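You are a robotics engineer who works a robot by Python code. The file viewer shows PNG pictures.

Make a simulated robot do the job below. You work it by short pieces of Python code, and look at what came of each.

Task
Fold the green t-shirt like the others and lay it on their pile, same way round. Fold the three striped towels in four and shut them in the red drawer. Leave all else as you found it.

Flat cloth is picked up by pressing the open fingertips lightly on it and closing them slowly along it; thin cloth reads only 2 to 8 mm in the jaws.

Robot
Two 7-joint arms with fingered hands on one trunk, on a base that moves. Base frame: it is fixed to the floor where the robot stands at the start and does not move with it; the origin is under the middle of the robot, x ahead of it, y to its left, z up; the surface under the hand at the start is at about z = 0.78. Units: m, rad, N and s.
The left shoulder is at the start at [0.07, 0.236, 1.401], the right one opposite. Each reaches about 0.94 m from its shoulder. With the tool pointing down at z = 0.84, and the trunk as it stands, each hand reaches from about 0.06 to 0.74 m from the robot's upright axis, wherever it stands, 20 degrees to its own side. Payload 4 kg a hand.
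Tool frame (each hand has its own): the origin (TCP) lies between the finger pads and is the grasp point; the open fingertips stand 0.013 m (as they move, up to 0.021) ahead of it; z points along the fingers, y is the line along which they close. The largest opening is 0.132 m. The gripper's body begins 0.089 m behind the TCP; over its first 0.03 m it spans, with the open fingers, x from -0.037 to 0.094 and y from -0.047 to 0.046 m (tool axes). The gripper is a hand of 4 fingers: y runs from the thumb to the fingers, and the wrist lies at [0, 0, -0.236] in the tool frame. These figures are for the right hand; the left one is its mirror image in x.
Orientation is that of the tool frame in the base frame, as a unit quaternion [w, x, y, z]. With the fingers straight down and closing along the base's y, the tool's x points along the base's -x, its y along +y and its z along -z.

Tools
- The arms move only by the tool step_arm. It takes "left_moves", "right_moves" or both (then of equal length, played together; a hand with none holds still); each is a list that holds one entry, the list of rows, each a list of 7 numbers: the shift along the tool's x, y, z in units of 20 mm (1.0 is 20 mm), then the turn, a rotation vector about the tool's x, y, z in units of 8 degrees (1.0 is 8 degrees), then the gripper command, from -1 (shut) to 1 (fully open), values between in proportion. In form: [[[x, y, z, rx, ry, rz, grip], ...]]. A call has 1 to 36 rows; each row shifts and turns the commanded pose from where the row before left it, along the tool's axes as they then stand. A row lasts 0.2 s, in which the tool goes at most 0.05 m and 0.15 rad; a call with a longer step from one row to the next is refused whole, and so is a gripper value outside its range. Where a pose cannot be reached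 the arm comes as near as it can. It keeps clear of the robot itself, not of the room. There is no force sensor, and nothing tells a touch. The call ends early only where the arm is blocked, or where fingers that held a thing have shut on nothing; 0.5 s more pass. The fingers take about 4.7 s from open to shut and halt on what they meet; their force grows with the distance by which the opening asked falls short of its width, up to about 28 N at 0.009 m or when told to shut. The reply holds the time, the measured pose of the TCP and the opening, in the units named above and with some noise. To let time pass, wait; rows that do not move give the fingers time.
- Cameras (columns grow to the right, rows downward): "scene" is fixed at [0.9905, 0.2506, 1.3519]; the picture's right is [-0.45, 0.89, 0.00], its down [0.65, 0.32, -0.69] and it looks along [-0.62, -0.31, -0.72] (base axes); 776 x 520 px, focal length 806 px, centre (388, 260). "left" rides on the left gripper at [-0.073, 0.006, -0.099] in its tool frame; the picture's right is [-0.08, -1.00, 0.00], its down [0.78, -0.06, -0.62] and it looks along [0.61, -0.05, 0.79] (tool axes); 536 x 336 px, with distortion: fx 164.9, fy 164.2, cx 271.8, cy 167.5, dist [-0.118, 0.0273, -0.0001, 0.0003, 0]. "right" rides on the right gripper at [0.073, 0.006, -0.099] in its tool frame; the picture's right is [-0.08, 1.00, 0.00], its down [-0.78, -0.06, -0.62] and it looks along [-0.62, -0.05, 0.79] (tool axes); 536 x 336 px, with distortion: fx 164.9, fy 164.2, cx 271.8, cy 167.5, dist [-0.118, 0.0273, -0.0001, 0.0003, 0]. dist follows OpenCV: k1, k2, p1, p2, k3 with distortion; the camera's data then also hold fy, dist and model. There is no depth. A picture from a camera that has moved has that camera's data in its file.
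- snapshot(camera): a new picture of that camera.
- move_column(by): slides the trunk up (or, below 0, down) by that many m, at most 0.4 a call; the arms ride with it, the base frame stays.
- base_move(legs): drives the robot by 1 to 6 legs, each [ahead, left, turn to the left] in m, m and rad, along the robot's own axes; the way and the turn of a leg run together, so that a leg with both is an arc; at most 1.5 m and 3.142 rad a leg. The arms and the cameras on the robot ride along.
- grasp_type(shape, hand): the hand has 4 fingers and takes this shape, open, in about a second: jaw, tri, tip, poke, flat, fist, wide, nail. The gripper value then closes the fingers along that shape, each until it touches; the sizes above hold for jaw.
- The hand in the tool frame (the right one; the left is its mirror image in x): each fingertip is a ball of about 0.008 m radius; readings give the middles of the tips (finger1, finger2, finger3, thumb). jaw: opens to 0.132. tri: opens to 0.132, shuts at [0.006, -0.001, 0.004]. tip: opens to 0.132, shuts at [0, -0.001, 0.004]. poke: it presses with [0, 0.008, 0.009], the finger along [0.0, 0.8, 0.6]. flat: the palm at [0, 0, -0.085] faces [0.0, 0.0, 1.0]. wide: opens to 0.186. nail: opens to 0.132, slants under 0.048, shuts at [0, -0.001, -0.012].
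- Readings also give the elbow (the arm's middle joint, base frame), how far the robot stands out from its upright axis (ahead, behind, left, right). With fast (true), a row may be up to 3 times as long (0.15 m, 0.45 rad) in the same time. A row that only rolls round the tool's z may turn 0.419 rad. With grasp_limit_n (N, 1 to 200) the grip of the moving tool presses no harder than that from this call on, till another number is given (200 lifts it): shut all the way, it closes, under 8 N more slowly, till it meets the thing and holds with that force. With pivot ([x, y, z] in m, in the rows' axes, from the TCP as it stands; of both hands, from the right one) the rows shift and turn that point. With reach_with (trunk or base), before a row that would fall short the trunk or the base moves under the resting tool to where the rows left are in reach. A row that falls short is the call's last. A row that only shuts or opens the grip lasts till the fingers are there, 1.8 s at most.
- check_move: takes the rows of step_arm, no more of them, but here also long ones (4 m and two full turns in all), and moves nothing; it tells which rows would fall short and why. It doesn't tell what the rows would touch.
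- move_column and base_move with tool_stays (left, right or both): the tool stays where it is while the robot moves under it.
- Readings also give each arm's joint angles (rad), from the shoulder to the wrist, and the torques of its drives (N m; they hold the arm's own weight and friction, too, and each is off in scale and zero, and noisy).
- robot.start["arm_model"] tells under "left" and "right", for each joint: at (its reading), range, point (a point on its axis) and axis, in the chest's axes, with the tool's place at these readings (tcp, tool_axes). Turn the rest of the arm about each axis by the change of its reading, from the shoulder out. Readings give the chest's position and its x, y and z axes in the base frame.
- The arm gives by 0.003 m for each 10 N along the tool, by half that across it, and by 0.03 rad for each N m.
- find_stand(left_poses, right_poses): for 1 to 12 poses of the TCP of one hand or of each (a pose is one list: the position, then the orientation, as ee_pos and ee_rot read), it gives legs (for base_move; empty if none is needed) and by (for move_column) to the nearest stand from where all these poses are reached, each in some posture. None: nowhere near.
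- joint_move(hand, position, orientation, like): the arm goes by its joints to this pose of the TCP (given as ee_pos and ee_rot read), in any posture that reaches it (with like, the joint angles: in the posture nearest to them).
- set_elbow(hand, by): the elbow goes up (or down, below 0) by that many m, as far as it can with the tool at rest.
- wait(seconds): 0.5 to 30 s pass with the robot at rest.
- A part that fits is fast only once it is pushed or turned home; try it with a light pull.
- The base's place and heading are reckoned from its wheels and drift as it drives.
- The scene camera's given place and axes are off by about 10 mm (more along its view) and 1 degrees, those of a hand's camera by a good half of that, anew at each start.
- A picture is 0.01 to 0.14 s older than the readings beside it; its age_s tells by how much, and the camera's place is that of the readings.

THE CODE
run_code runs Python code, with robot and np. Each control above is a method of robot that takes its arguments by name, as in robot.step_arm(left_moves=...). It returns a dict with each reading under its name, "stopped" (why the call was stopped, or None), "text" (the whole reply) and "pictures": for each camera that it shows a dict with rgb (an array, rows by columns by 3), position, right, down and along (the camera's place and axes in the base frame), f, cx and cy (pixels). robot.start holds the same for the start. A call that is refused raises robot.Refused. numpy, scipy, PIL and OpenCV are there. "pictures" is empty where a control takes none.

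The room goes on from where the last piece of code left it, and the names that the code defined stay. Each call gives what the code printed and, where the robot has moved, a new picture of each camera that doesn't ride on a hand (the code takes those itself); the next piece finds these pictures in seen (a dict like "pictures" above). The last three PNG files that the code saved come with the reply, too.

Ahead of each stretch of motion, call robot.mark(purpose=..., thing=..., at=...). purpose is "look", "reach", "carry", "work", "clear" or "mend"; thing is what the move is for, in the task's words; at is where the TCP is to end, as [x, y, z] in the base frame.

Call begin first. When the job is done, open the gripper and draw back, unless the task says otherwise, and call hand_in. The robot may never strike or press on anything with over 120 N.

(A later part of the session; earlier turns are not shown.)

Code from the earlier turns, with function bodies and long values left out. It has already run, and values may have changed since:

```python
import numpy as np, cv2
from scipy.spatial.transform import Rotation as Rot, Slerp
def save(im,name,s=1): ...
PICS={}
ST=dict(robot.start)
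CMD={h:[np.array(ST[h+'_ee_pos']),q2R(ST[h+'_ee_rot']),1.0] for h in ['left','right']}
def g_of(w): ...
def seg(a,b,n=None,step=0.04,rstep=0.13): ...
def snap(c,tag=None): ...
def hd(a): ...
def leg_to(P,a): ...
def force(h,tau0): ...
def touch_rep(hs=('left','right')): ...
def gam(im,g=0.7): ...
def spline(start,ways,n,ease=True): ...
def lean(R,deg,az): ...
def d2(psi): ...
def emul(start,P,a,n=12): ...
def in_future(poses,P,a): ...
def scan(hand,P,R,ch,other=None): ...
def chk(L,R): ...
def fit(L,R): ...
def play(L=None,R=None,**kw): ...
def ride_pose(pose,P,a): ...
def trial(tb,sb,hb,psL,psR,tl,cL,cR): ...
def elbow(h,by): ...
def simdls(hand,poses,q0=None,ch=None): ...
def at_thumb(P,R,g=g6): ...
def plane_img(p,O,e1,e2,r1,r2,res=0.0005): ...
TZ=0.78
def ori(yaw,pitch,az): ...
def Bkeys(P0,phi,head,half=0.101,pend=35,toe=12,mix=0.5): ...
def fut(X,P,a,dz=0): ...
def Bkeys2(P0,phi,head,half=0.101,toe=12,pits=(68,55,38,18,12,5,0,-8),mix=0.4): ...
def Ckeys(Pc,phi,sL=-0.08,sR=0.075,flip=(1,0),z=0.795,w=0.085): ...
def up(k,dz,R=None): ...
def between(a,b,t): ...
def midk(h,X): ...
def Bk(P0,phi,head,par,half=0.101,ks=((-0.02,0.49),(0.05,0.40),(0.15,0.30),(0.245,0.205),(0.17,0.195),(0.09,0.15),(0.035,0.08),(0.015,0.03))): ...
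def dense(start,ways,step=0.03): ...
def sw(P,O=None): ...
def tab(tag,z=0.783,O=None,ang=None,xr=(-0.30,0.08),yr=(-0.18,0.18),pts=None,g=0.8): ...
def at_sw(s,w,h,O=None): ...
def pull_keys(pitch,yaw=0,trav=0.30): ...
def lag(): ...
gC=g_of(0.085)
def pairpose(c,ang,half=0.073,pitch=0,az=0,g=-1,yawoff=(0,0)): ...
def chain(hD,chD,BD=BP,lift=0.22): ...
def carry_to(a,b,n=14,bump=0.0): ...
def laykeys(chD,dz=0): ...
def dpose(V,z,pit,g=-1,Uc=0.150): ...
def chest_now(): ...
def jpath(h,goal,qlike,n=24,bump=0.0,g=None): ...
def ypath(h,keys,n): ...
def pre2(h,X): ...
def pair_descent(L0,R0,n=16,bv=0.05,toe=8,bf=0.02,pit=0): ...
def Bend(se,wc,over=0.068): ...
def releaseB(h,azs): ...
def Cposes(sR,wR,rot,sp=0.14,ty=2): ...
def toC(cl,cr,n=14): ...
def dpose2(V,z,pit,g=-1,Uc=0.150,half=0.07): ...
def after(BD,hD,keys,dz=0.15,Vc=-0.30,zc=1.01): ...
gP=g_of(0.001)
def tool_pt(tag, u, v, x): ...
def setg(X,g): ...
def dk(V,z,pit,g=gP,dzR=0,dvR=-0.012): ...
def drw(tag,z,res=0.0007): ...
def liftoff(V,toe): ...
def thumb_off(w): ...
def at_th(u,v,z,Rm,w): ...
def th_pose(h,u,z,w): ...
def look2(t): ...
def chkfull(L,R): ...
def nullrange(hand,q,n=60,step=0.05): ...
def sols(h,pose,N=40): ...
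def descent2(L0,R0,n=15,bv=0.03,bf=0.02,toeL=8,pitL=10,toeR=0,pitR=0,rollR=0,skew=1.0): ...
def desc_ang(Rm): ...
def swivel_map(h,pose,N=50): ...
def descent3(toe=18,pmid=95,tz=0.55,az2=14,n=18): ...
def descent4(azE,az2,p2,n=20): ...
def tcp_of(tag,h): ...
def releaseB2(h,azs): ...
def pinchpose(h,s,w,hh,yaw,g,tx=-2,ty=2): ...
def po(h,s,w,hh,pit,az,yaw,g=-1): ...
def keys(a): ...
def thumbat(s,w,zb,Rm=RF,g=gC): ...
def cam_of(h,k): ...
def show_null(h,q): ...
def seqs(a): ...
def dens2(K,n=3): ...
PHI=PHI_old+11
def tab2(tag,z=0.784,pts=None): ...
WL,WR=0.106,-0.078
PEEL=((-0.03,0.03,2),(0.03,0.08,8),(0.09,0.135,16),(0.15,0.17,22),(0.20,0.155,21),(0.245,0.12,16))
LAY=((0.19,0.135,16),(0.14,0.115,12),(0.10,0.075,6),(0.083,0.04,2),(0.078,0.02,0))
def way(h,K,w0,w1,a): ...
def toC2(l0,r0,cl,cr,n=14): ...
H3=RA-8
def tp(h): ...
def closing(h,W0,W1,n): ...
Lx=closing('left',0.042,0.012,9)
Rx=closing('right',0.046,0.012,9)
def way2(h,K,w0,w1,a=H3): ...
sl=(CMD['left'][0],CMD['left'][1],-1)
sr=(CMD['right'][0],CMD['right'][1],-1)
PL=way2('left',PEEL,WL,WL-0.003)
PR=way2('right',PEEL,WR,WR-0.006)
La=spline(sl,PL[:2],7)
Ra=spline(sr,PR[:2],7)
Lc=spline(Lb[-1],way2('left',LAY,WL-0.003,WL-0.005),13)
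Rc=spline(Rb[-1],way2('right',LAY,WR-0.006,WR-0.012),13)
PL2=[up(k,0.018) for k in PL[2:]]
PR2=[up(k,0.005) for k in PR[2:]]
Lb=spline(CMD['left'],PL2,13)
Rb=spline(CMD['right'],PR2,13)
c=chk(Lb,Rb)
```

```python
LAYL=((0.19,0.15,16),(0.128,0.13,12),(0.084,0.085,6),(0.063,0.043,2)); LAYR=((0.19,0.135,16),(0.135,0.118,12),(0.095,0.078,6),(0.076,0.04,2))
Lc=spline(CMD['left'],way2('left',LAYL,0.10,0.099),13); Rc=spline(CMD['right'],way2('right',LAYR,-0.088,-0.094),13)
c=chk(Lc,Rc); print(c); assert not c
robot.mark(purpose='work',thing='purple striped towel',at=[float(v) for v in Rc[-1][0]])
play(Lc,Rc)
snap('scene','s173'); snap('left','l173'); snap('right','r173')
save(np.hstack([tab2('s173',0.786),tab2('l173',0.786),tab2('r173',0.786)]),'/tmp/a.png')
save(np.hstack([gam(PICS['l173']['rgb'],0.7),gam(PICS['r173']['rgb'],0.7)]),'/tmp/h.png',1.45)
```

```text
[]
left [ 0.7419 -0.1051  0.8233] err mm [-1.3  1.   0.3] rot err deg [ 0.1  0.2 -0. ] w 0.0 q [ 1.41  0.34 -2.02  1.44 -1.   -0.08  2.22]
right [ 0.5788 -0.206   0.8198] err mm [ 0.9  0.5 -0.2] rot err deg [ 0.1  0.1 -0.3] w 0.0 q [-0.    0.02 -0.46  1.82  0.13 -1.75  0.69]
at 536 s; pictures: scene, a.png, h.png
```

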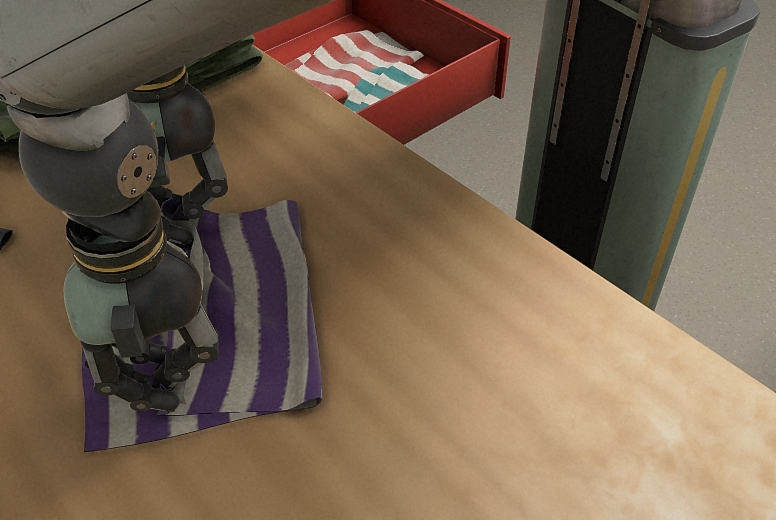

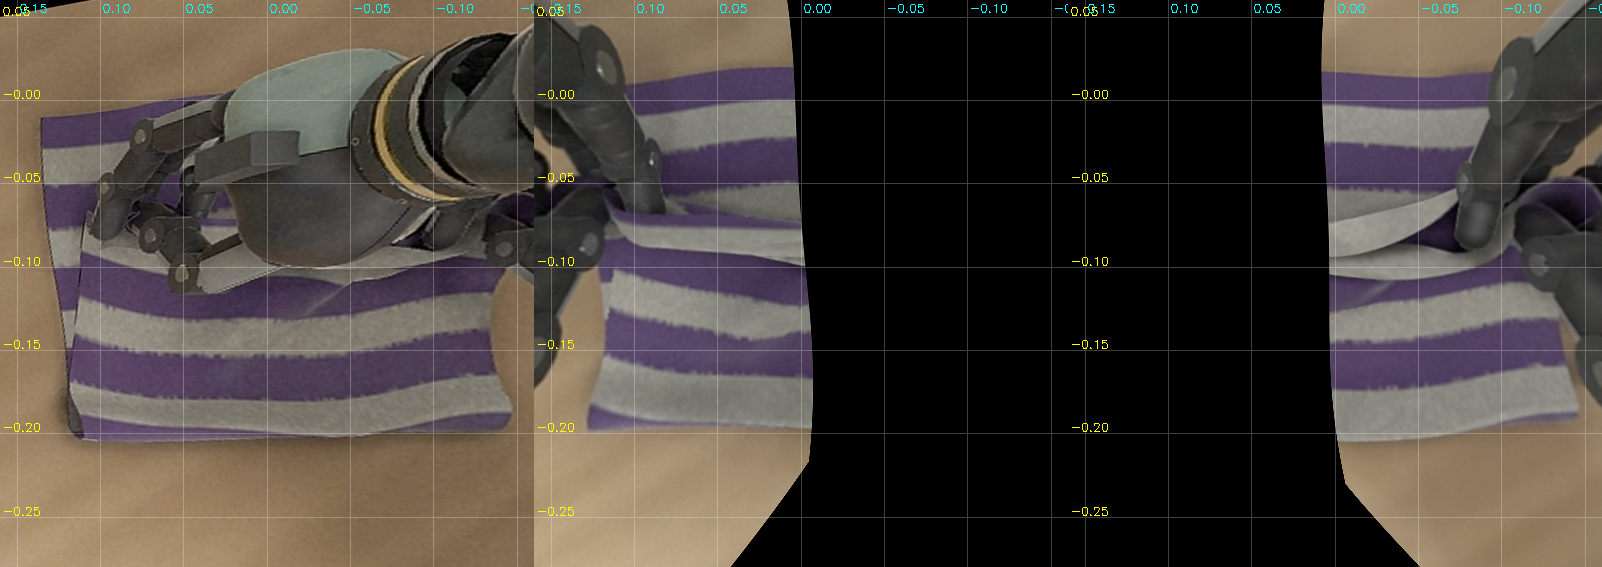

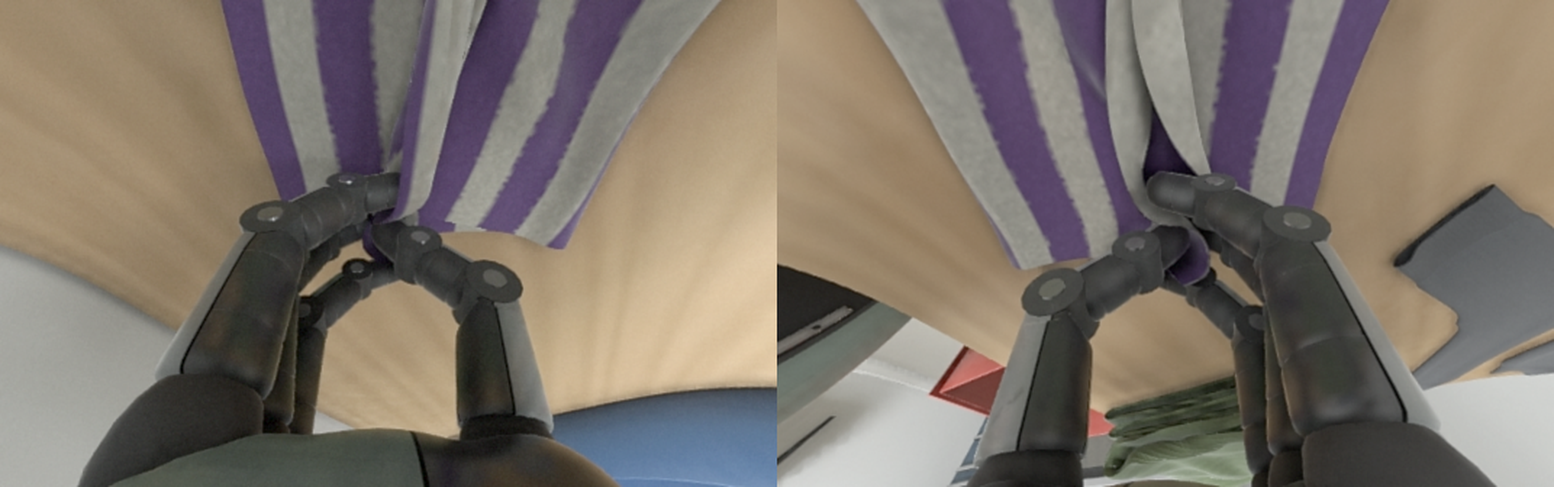

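```python
UL=((0.095,0.088,6),(0.158,0.118,12)); UR=((0.103,0.082,6),(0.162,0.112,12))
DL=((0.125,0.085,8),(0.098,0.05,3),(0.085,0.022,0)); DR=((0.13,0.082,8),(0.103,0.048,3),(0.090,0.021,0))
La=spline(CMD['left'],way2('left',UL,0.10,0.10),7); Ra=spline(CMD['right'],way2('right',UR,-0.092,-0.092),7)
Lb=spline(La[-1],way2('left',DL,0.10,0.101),9); Rb=spline(Ra[-1],way2('right',DR,-0.092,-0.092),9)
c=chk(La+Lb,Ra+Rb); print(c); assert not c
robot.mark(purpose='mend',thing='purple striped towel',at=[float(v) for v in Rb[-1][0]])
play(La+Lb,Ra+Rb)
snap('scene','s174'); snap('left','l174'); snap('right','r174')
save(np.hstack([tab2('s174',0.786),tab2('l174',0.786),tab2('r174',0.786)]),'/tmp/a.png')
save(np.hstack([gam(PICS['l174']['rgb'],0.7),gam(PICS['r174']['rgb'],0.7)]),'/tmp/h.png',1.45)
save(gam(PICS['s174']['rgb'][150:490,40:380],0.7),'/tmp/b.png',2.8)
```

```text
[]
left [ 0.7315 -0.0865  0.803 ] err mm [-0.7  0.5  1. ] rot err deg [0. 0. 0.] w 0.0 q [ 1.38  0.35 -2.05  1.44 -0.99 -0.09  2.22]
right [ 0.5722 -0.1937  0.8009] err mm [ 0.8  0.2 -0.1] rot err deg [ 0.2 -0.1 -0.3] w 0.0 q [-0.02  0.01 -0.48  1.78  0.13 -1.73  0.7 ]
at 539 s; pictures: scene, a.png, h.png, b.png
```

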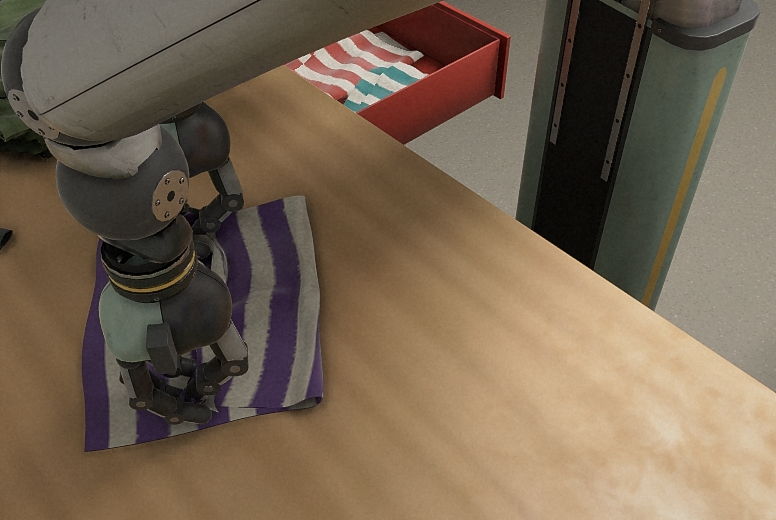

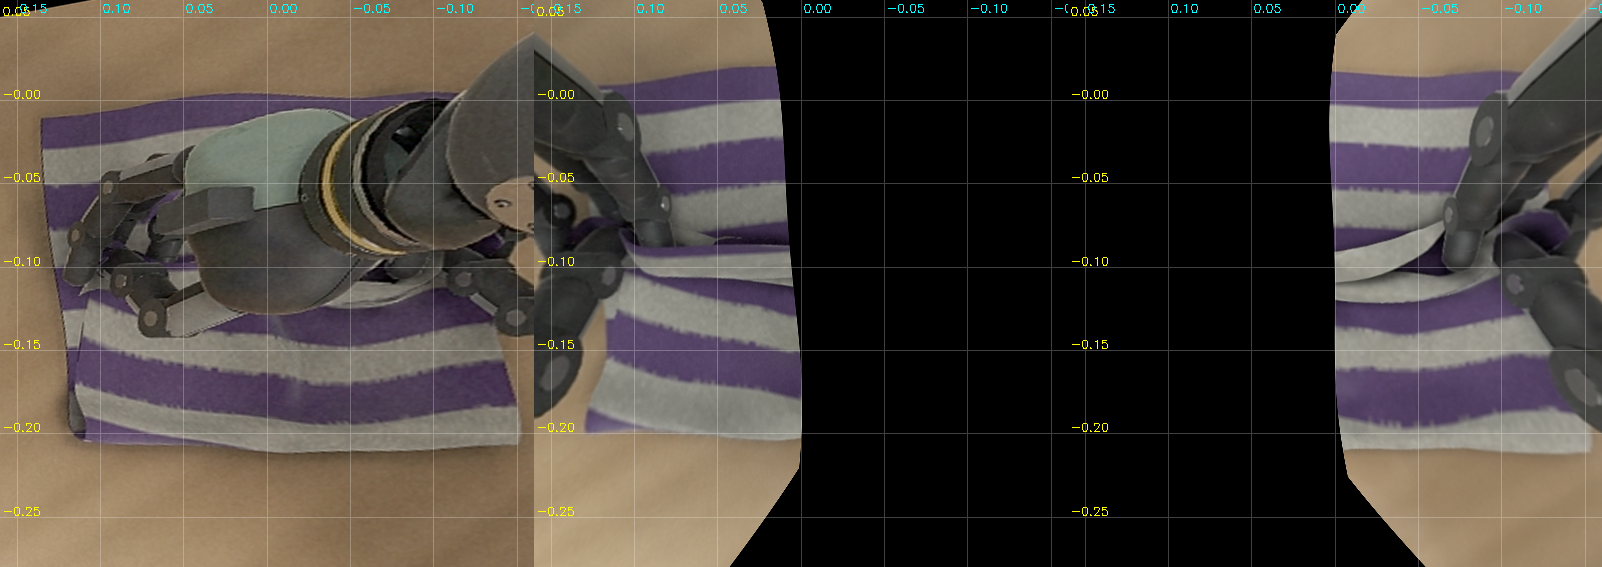

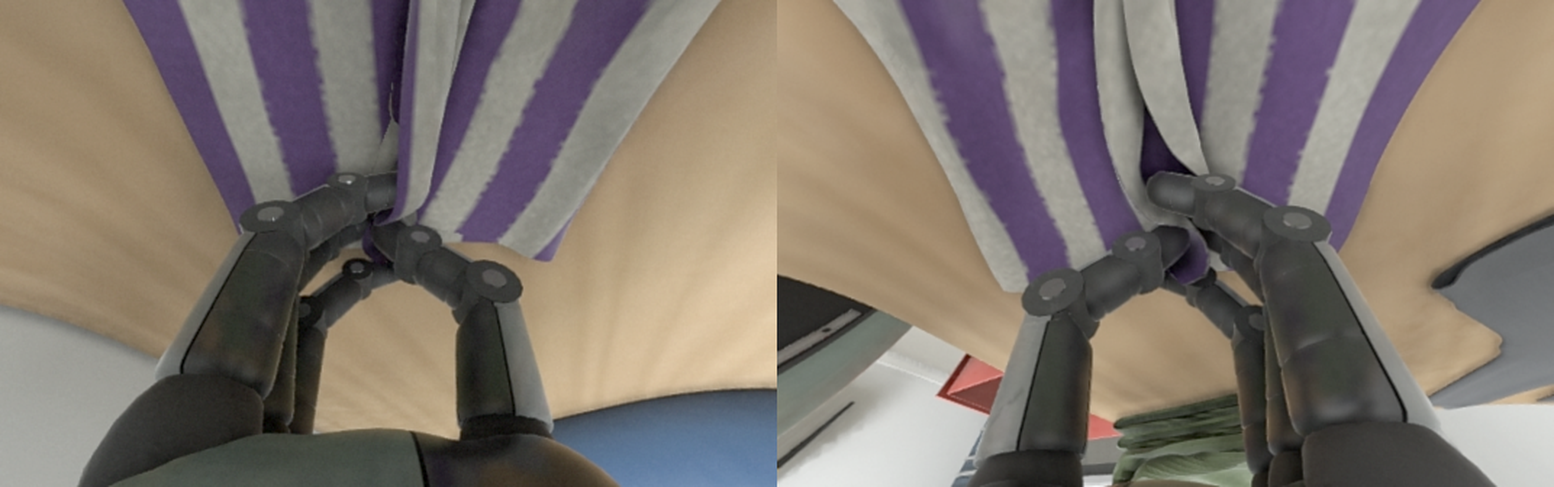

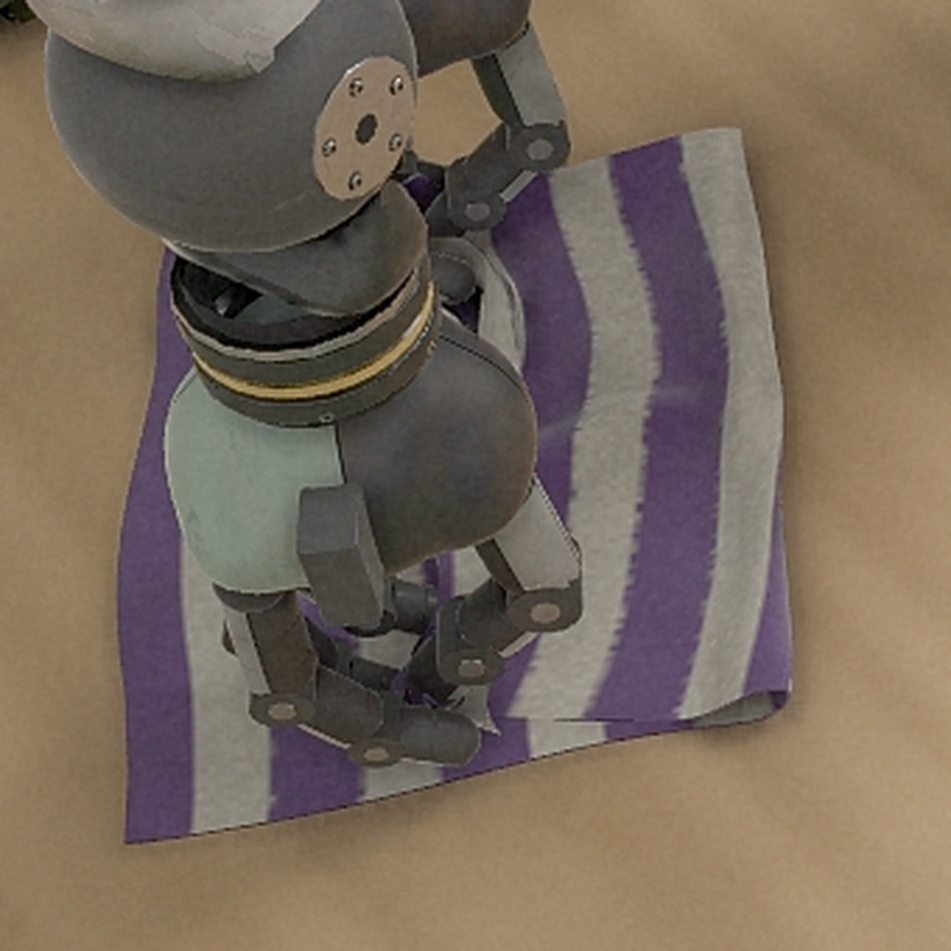

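```python
def opening(h,Ws,hs,dw=0.0,tx=-2):
    p,Rm,_=CMD[h]; y=Rm[:,1].copy(); y[2]=0; y/=np.linalg.norm(y); out=[]
    for i,(W,hh) in enumerate(zip(Ws,hs)):
        q=p+y*(W+0.008*min(1,W/0.02))/2+dw*hd(PHI+90); q[2]=TZ+hh
        out.append((q,Rm@Rot.from_rotvec([np.radians(tx*(i+1)/len(Ws)),0,0]).as_matrix(),g_of(W)))
    return out
Ws=[0,0.005,0.01,0.015,0.02,0.025,0.03,0.035,0.04,0.045,0.05,0.055,0.06,0.065]
Rx=opening('right',Ws,[0.017]+[0.016]*13); Lx=opening('left',Ws,[0.022]*14,dw=0.010)
c=chk(Lx,Rx); print(c); assert not c
robot.mark(purpose='work',thing='purple striped towel',at=[float(v) for v in Rx[-1][0]])
T0={h:np.array(ST[h+'_joint torques']) for h in('left','right')}
play(Lx,Rx); touch_rep()
snap('scene','s175'); snap('left','l175'); snap('right','r175')
pts=tp('left')+tp('right')
save(np.hstack([tab2('s175',0.786),tab2('l175',0.786,pts),tab2('r175',0.786,pts)]),'/tmp/a.png')
save(np.hstack([gam(PICS['l175']['rgb'],0.7),gam(PICS['r175']['rgb'],0.7)]),'/tmp/h.png',1.45)
save(gam(PICS['s175']['rgb'][150:490,40:380],0.7),'/tmp/b.png',2.8)
```

```text
[]
left [ 0.7625 -0.1105  0.8028] err mm [1.1 0.6 0.8] rot err deg [ 0.2  0.2 -0. ] w 0.0646 q [ 1.37  0.3  -2.03  1.3  -0.97 -0.04  2.14]
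right [ 0.596  -0.2217  0.7965] err mm [ 0.5 -0.3  0.5] rot err deg [-0.  -0.2 -0.1] w 0.0357 q [ 0.04 -0.   -0.44  1.7   0.12 -1.69  0.67]
left z 0.8028 dz 0.8 F [2.1 1.8 0.6] w 0.0646 tips [[39.9, 6.0], [40.6, 5.1], [40.0, 5.5], [-41.5, 4.1]] tipz [0.7909 0.7909 0.7897 0.7894]
right z 0.7965 dz 0.5 F [-3.7 -0.9  1.7] w 0.0357 tips [[20.5, 3.2], [26.8, 4.9], [26.6, 5.1], [-24.6, 1.5]] tipz [0.7869 0.7846 0.7836 0.7861]
at 543 s; pictures: scene, a.png, h.png, b.png
```

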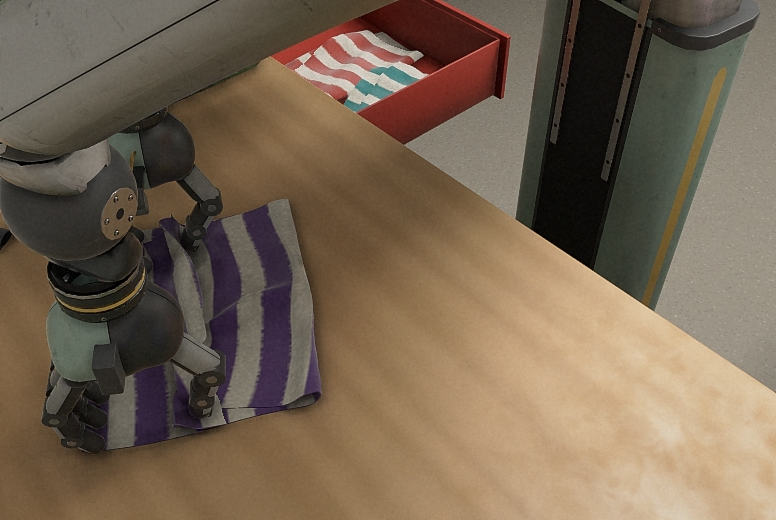

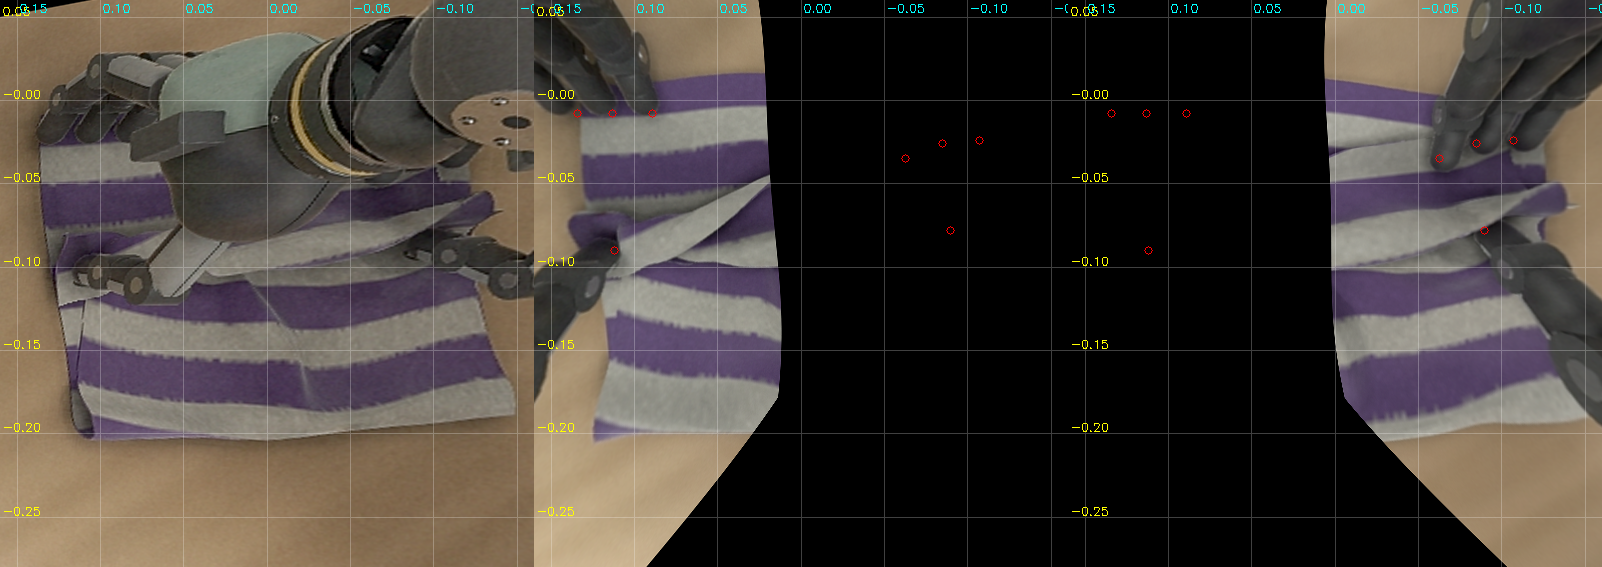

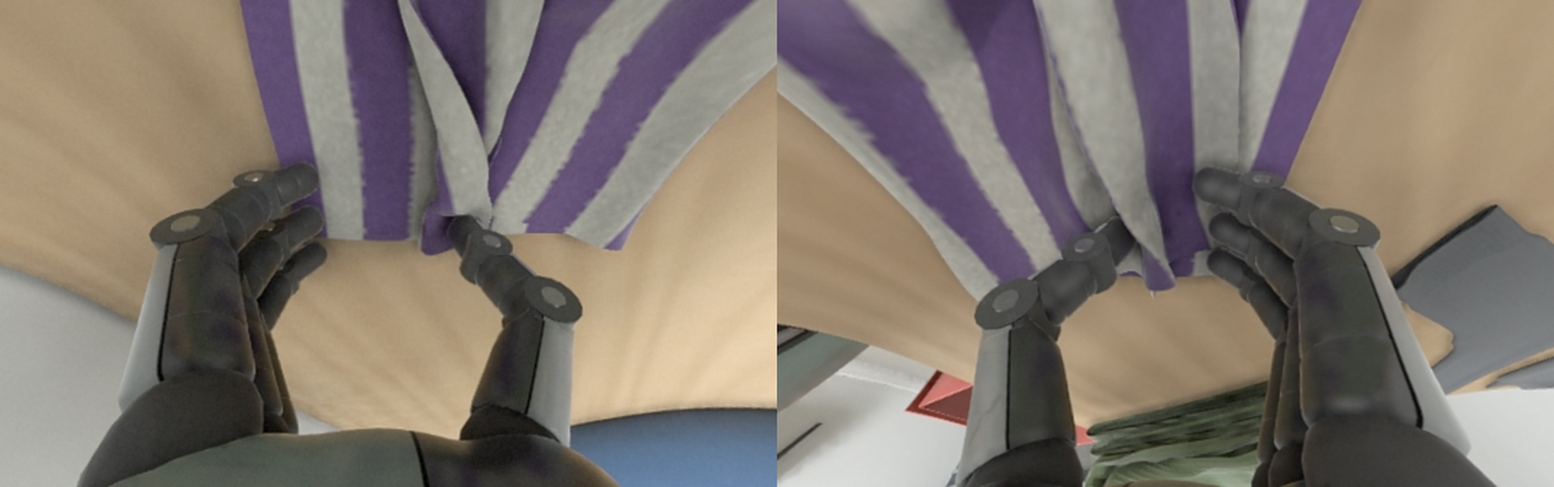

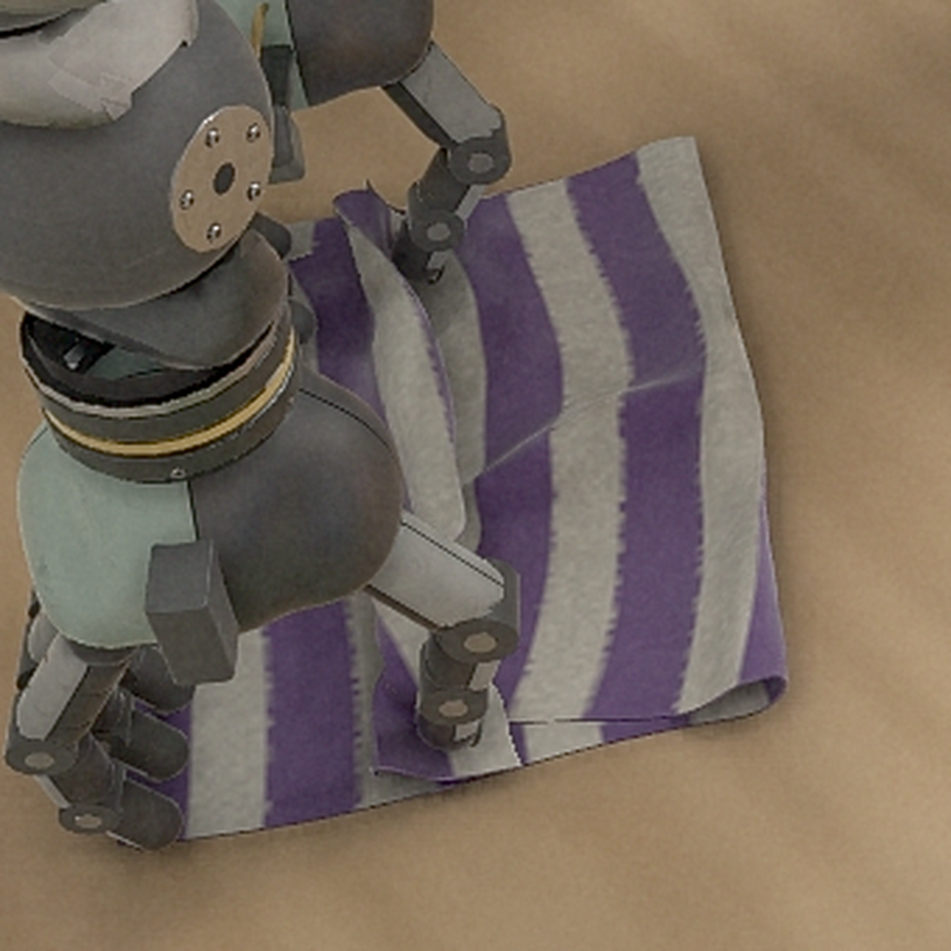

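```python
pl,pr=CMD['left'],CMD['right']; d=hd(PHI)
Rx=[(pr[0]+[0,0,0.004],pr[1],g_of(0.04)),(pr[0]+[0,0,0.012],pr[1],g_of(0.045))]+spline((pr[0]+[0,0,0.012],pr[1],g_of(0.045)),[(pr[0]+[0,0,0.085],pr[1],g_of(0.07))],5)
Lx=[(pl[0]+[0,0,0.004]-0.002*d,pl[1],pl[2]),(pl[0]+[0,0,0.012]-0.008*d,pl[1],pl[2])]+spline((pl[0]+[0,0,0.012]-0.008*d,pl[1],pl[2]),[(pl[0]+[0,0,0.08]-0.03*d,pl[1],gC)],5)
c=chk(Lx,Rx); print(c); assert not c
robot.mark(purpose='clear',thing='purple striped towel',at=[float(v) for v in Rx[-1][0]])
play(Lx,Rx)
snap('scene','s176'); snap('left','l176'); snap('right','r176')
save(np.hstack([tab2('s176',0.786),tab2('l176',0.786),tab2('r176',0.786)]),'/tmp/a.png')
save(np.hstack([gam(PICS['l176']['rgb'],0.7),gam(PICS['r176']['rgb'],0.7)]),'/tmp/h.png',1.45)
save(gam(PICS['s176']['rgb'][150:490,40:380],0.7),'/tmp/b.png',2.8)
```

```text
[]
left [ 0.7452 -0.0857  0.8826] err mm [1.1 0.8 0.6] rot err deg [-0.1  0.2  0. ] w 0.0832 q [ 1.51  0.44 -1.98  1.61 -1.09 -0.07  2.27]
right [ 0.5965 -0.2212  0.8803] err mm [ 1.   0.2 -0.7] rot err deg [ 0.  -0.  -0.2] w 0.068 q [ 0.09  0.   -0.45  1.89  0.13 -1.92  0.69]
at 545 s; pictures: scene, a.png, h.png, b.png
```

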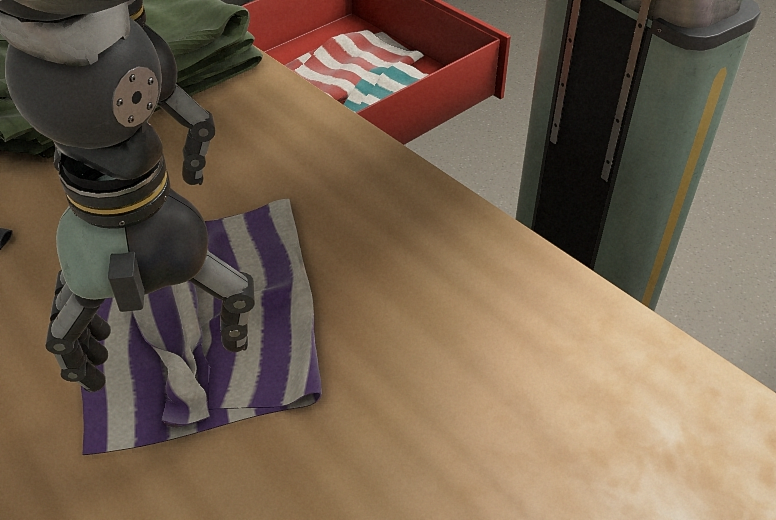

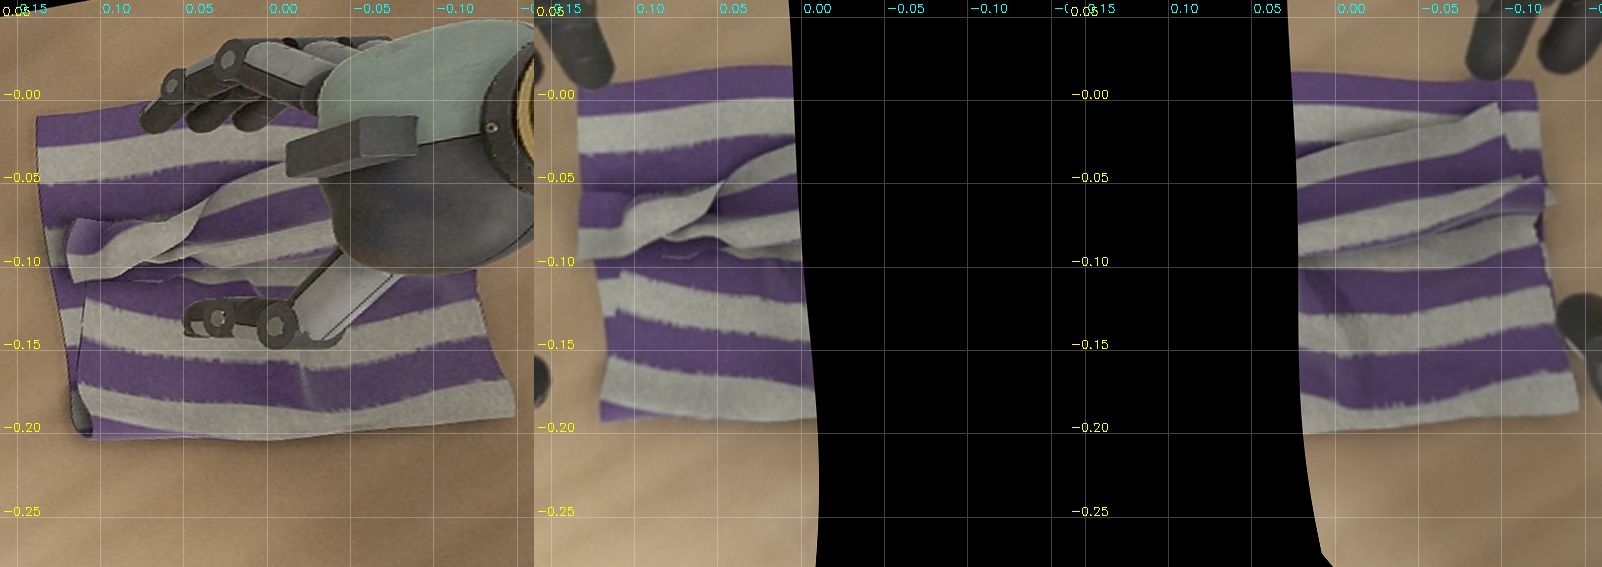

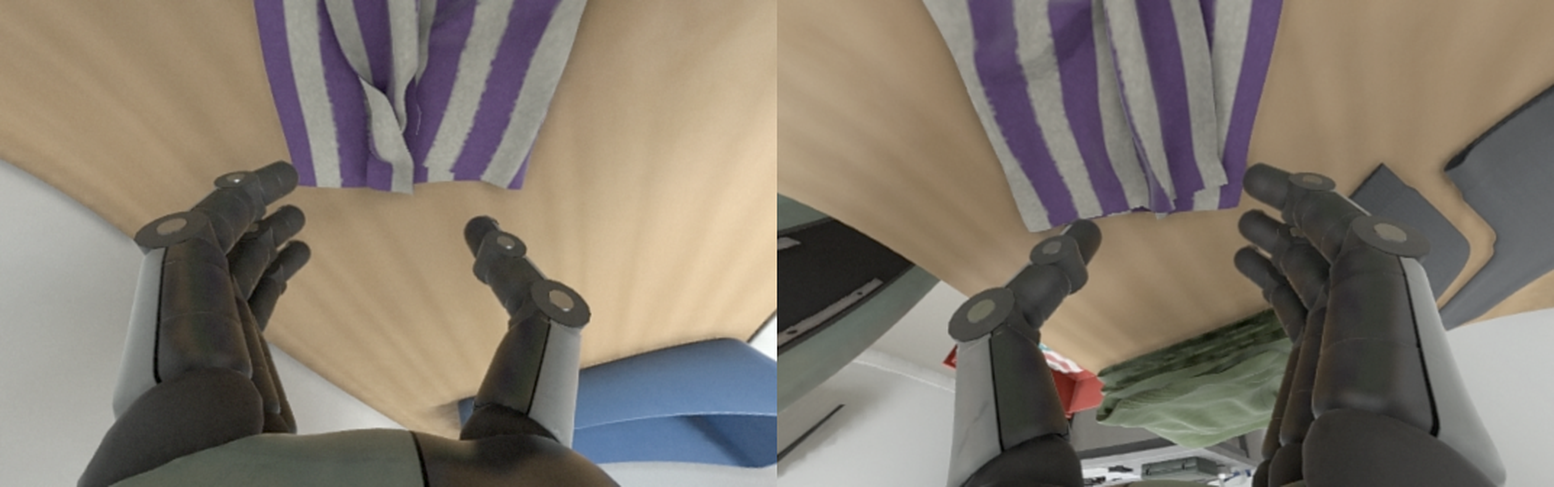

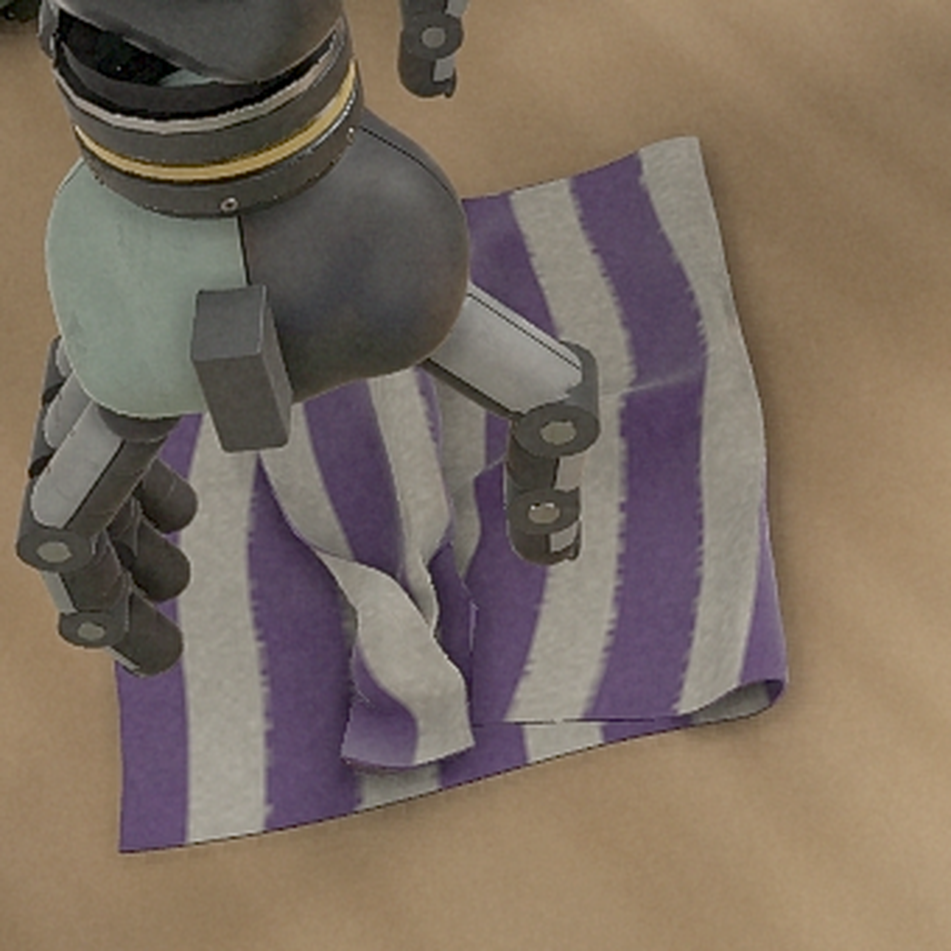

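```python
WL,WR=0.086,-0.100
xl=pinchpose('left',0.179,WL,0.0155,0,g_of(0.048),tx=-4,ty=2); xr=pinchpose('right',0.179,WR,0.0145,6,g_of(0.048),tx=-4,ty=2)
La=spline(CMD['left'],[up(xl,0.035)],7); Ra=spline(CMD['right'],[up(xr,0.035)],7)
LIFT=((0.155,0.045,2),(0.095,0.125,12),(0.03,0.20,22),(-0.01,0.24,26))
DOWN=((0.0,0.20,22),(0.04,0.178,20),(0.08,0.16,18),(0.118,0.125,13),(0.158,0.07,6),(0.19,0.022,0))
XL=La+seg(La[-1],xl,n=2)+dens2([xl]+way2('left',LIFT,WL,WL)+way2('left',DOWN,WL,WL),2)[1:]
XR=Ra+seg(Ra[-1],xr,n=2)+dens2([xr]+way2('right',LIFT,WR,WR)+way2('right',DOWN,WR,WR),2)[1:]
c=chk(XL,XR); print(len(XL),c)
if not c:
    robot.mark(purpose='mend',thing='purple striped towel',at=[float(v) for v in xr[0]])
    play(La,Ra); T0={h:np.array(ST[h+'_joint torques']) for h in('left','right')}
    snap('scene','s177'); snap('left','l177'); snap('right','r177'); pts=tp('left')+tp('right')
    save(np.hstack([tab2('s177',0.786,pts),tab2('l177',0.788,pts),tab2('r177',0.788,pts)]),'/tmp/a.png')
```

```text
29 []
left [ 0.6671 -0.0176  0.831 ] err mm [1.3 1.1 0.5] rot err deg [-0.2  0.2 -0.1] w 0.0446 q [ 1.4   0.59 -2.06  1.91 -0.97 -0.35  2.35]
right [ 0.5143 -0.1261  0.8294] err mm [ 0.6 -0.4 -0.1] rot err deg [-0.2  0.1 -0.2] w 0.0488 q [-0.08  0.19 -0.79  2.02  0.14 -1.77  1.02]
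at 547 s; pictures: scene, a.png
```

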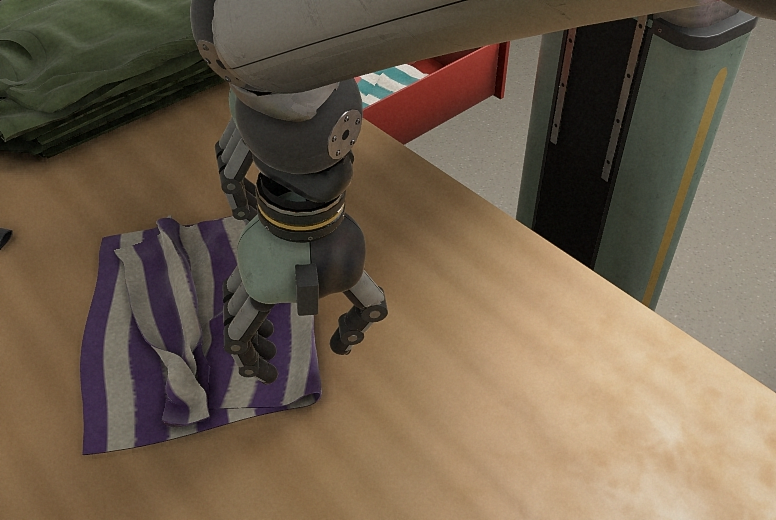

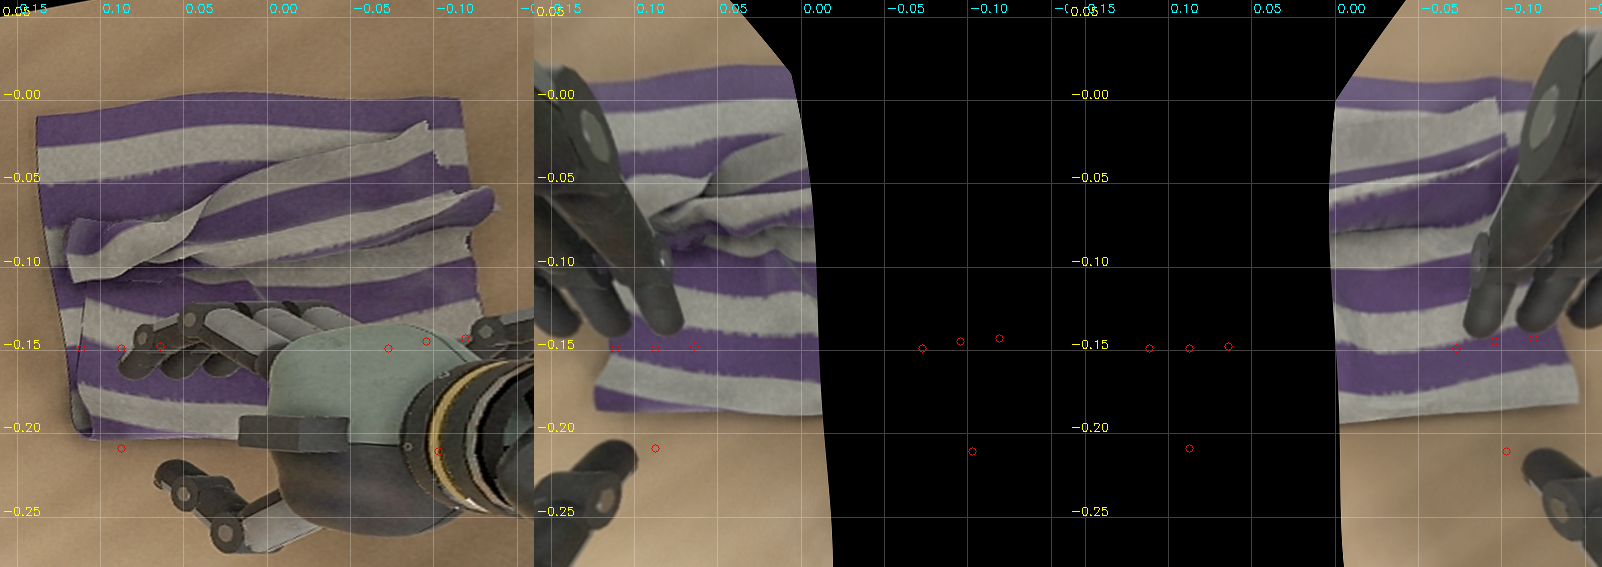

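```python
Lx=spline(CMD['left'],[xl],4); Rx=spline(CMD['right'],[xr],4)
play(Lx,Rx); touch_rep()
def closing2(h,W0,W1,n,k=1.0,dz=0):
    p,Rm,_=CMD[h]; y=Rm[:,1].copy(); y[2]=0; y/=np.linalg.norm(y)
    return [(p+k*y*(W0-W)/2+[0,0,dz*(W0-W)/(W0-W1)],Rm,g_of(W)) for W in np.linspace(W0,W1,n+1)[1:]]
FL,FR=force('left',T0['left'])[2],force('right',T0['right'])[2]
if 2<FL<16 and 2<FR<16:
    Lx=closing2('left',0.048,0.012,9,0.6,-0.001); Rx=closing2('right',0.048,0.012,9,0.6,-0.001)
    play(Lx,Rx); touch_rep()
snap('scene','s178'); snap('left','l178'); snap('right','r178')
save(np.hstack([gam(PICS['l178']['rgb'],0.7),gam(PICS['r178']['rgb'],0.7)]),'/tmp/h.png',1.45)
save(gam(PICS['s178']['rgb'][130:490,60:420],0.7),'/tmp/b.png',2.6)
```

```text
left [ 0.6663 -0.018   0.7979] err mm [0.5 0.7 2.4] rot err deg [ 0.   0.1 -0.3] w 0.0481 q [ 1.34  0.55 -2.09  1.82 -0.9  -0.36  2.3 ]
right [ 0.5145 -0.1254  0.7975] err mm [0.8 0.3 3. ] rot err deg [ 0.1  0.2 -0.1] w 0.0493 q [-0.1   0.18 -0.78  1.94  0.14 -1.68  1.  ]
left z 0.7979 dz 2.4 F [ 0.5 -0.2  4. ] w 0.0481 tips [[31.7, 5.2], [31.7, 5.0], [31.7, 5.5], [-33.4, 2.9]] tipz [0.7877 0.7871 0.7858 0.7847]
right z 0.7975 dz 3.0 F [-1.7  0.   7.4] w 0.0493 tips [[32.0, 4.7], [32.8, 4.7], [31.4, 5.5], [-33.7, 4.1]] tipz [0.7877 0.787  0.7853 0.7832]
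left [ 0.6721 -0.0265  0.7956] err mm [0.  1.  1.1] rot err deg [-0.2  0.  -0.3] w 0.0112 q [ 1.34  0.54 -2.09  1.79 -0.9  -0.35  2.29]
right [ 0.5214 -0.1337  0.7953] err mm [0.6 0.2 1.8] rot err deg [-0.2  0.1 -0.1] w 0.0104 q [-0.09  0.18 -0.75  1.92  0.14 -1.67  0.99]
left z 0.7956 dz 1.1 F [-1.6 -0.9  2.8] w 0.0112 tips [[7.2, 1.8], [11.6, 4.2], [8.8, 2.2], [-6.0, -0.1]] tipz [0.7872 0.7842 0.7852 0.7873]
right z 0.7953 dz 1.8 F [0.4 0.8 3.4] w 0.0104 tips [[6.5, 2.2], [12.7, 3.7], [7.0, 3.2], [-6.0, -1.0]] tipz [0.7863 0.7845 0.7839 0.7879]
at 552 s; pictures: scene, h.png, b.png
```

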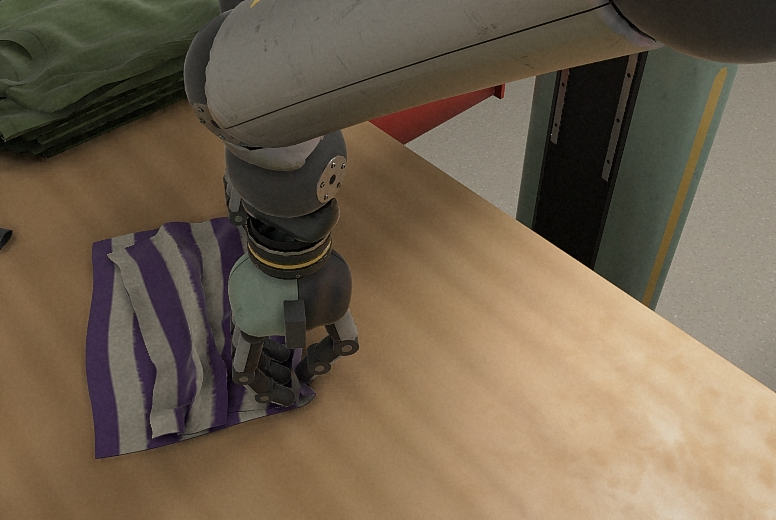

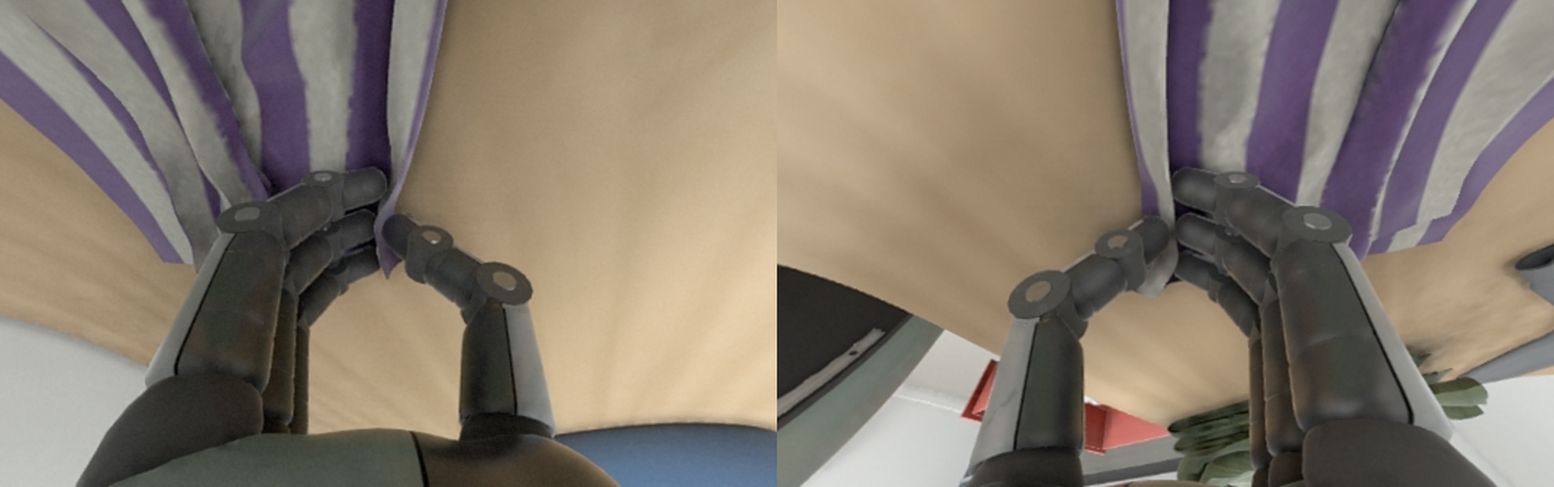

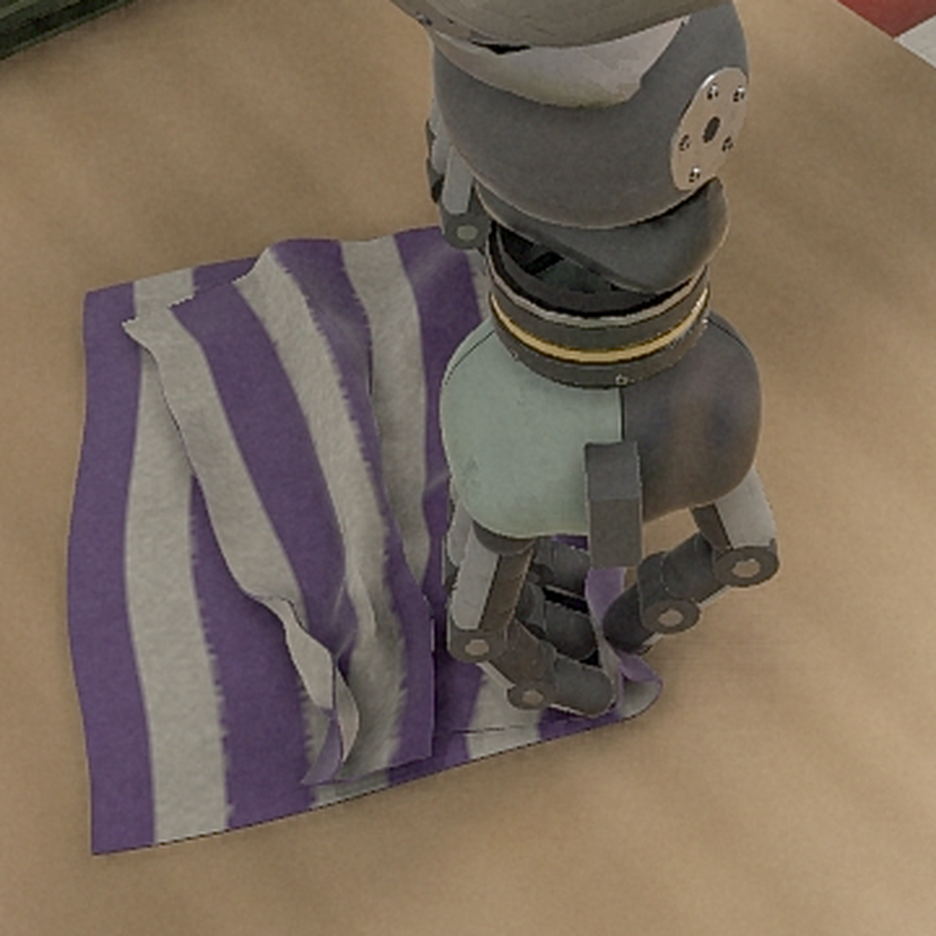

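```python
sl=(CMD['left'][0],CMD['left'][1],gP); sr=(CMD['right'][0],CMD['right'][1],gP)
La=setg(spline(sl,way2('left',LIFT,WL,WL),14),gP); Ra=setg(spline(sr,way2('right',LIFT,WR,WR),14),gP)
Lb=setg(spline(La[-1],way2('left',DOWN,WL,WL),16),gP); Rb=setg(spline(Ra[-1],way2('right',DOWN,WR,WR),16),gP)
c=chk([sl]+La+Lb,[sr]+Ra+Rb); print(c); assert not c
robot.mark(purpose='mend',thing='purple striped towel',at=[float(v) for v in Ra[-1][0]])
play([sl]+La,[sr]+Ra)
snap('scene','s179'); snap('left','l179'); snap('right','r179')
save(np.hstack([gam(PICS['l179']['rgb'],0.7),gam(PICS['r179']['rgb'],0.7)]),'/tmp/h.png',1.45)
```

```text
[]
left [ 0.7741 -0.1737  1.0209] err mm [-0.5 -0.4  0.9] rot err deg [-0.1  0.  -0. ] w 0.0 q [ 1.69  0.51 -1.86  1.85 -1.01 -0.31  2.39]
right [ 0.6234 -0.2803  1.0199] err mm [ 1.   0.  -0.1] rot err deg [-0.  -0.1  0. ] w 0.0 q [ 0.12  0.08 -0.37  2.24  0.1  -1.86  0.65]
at 556 s; pictures: scene, h.png
```

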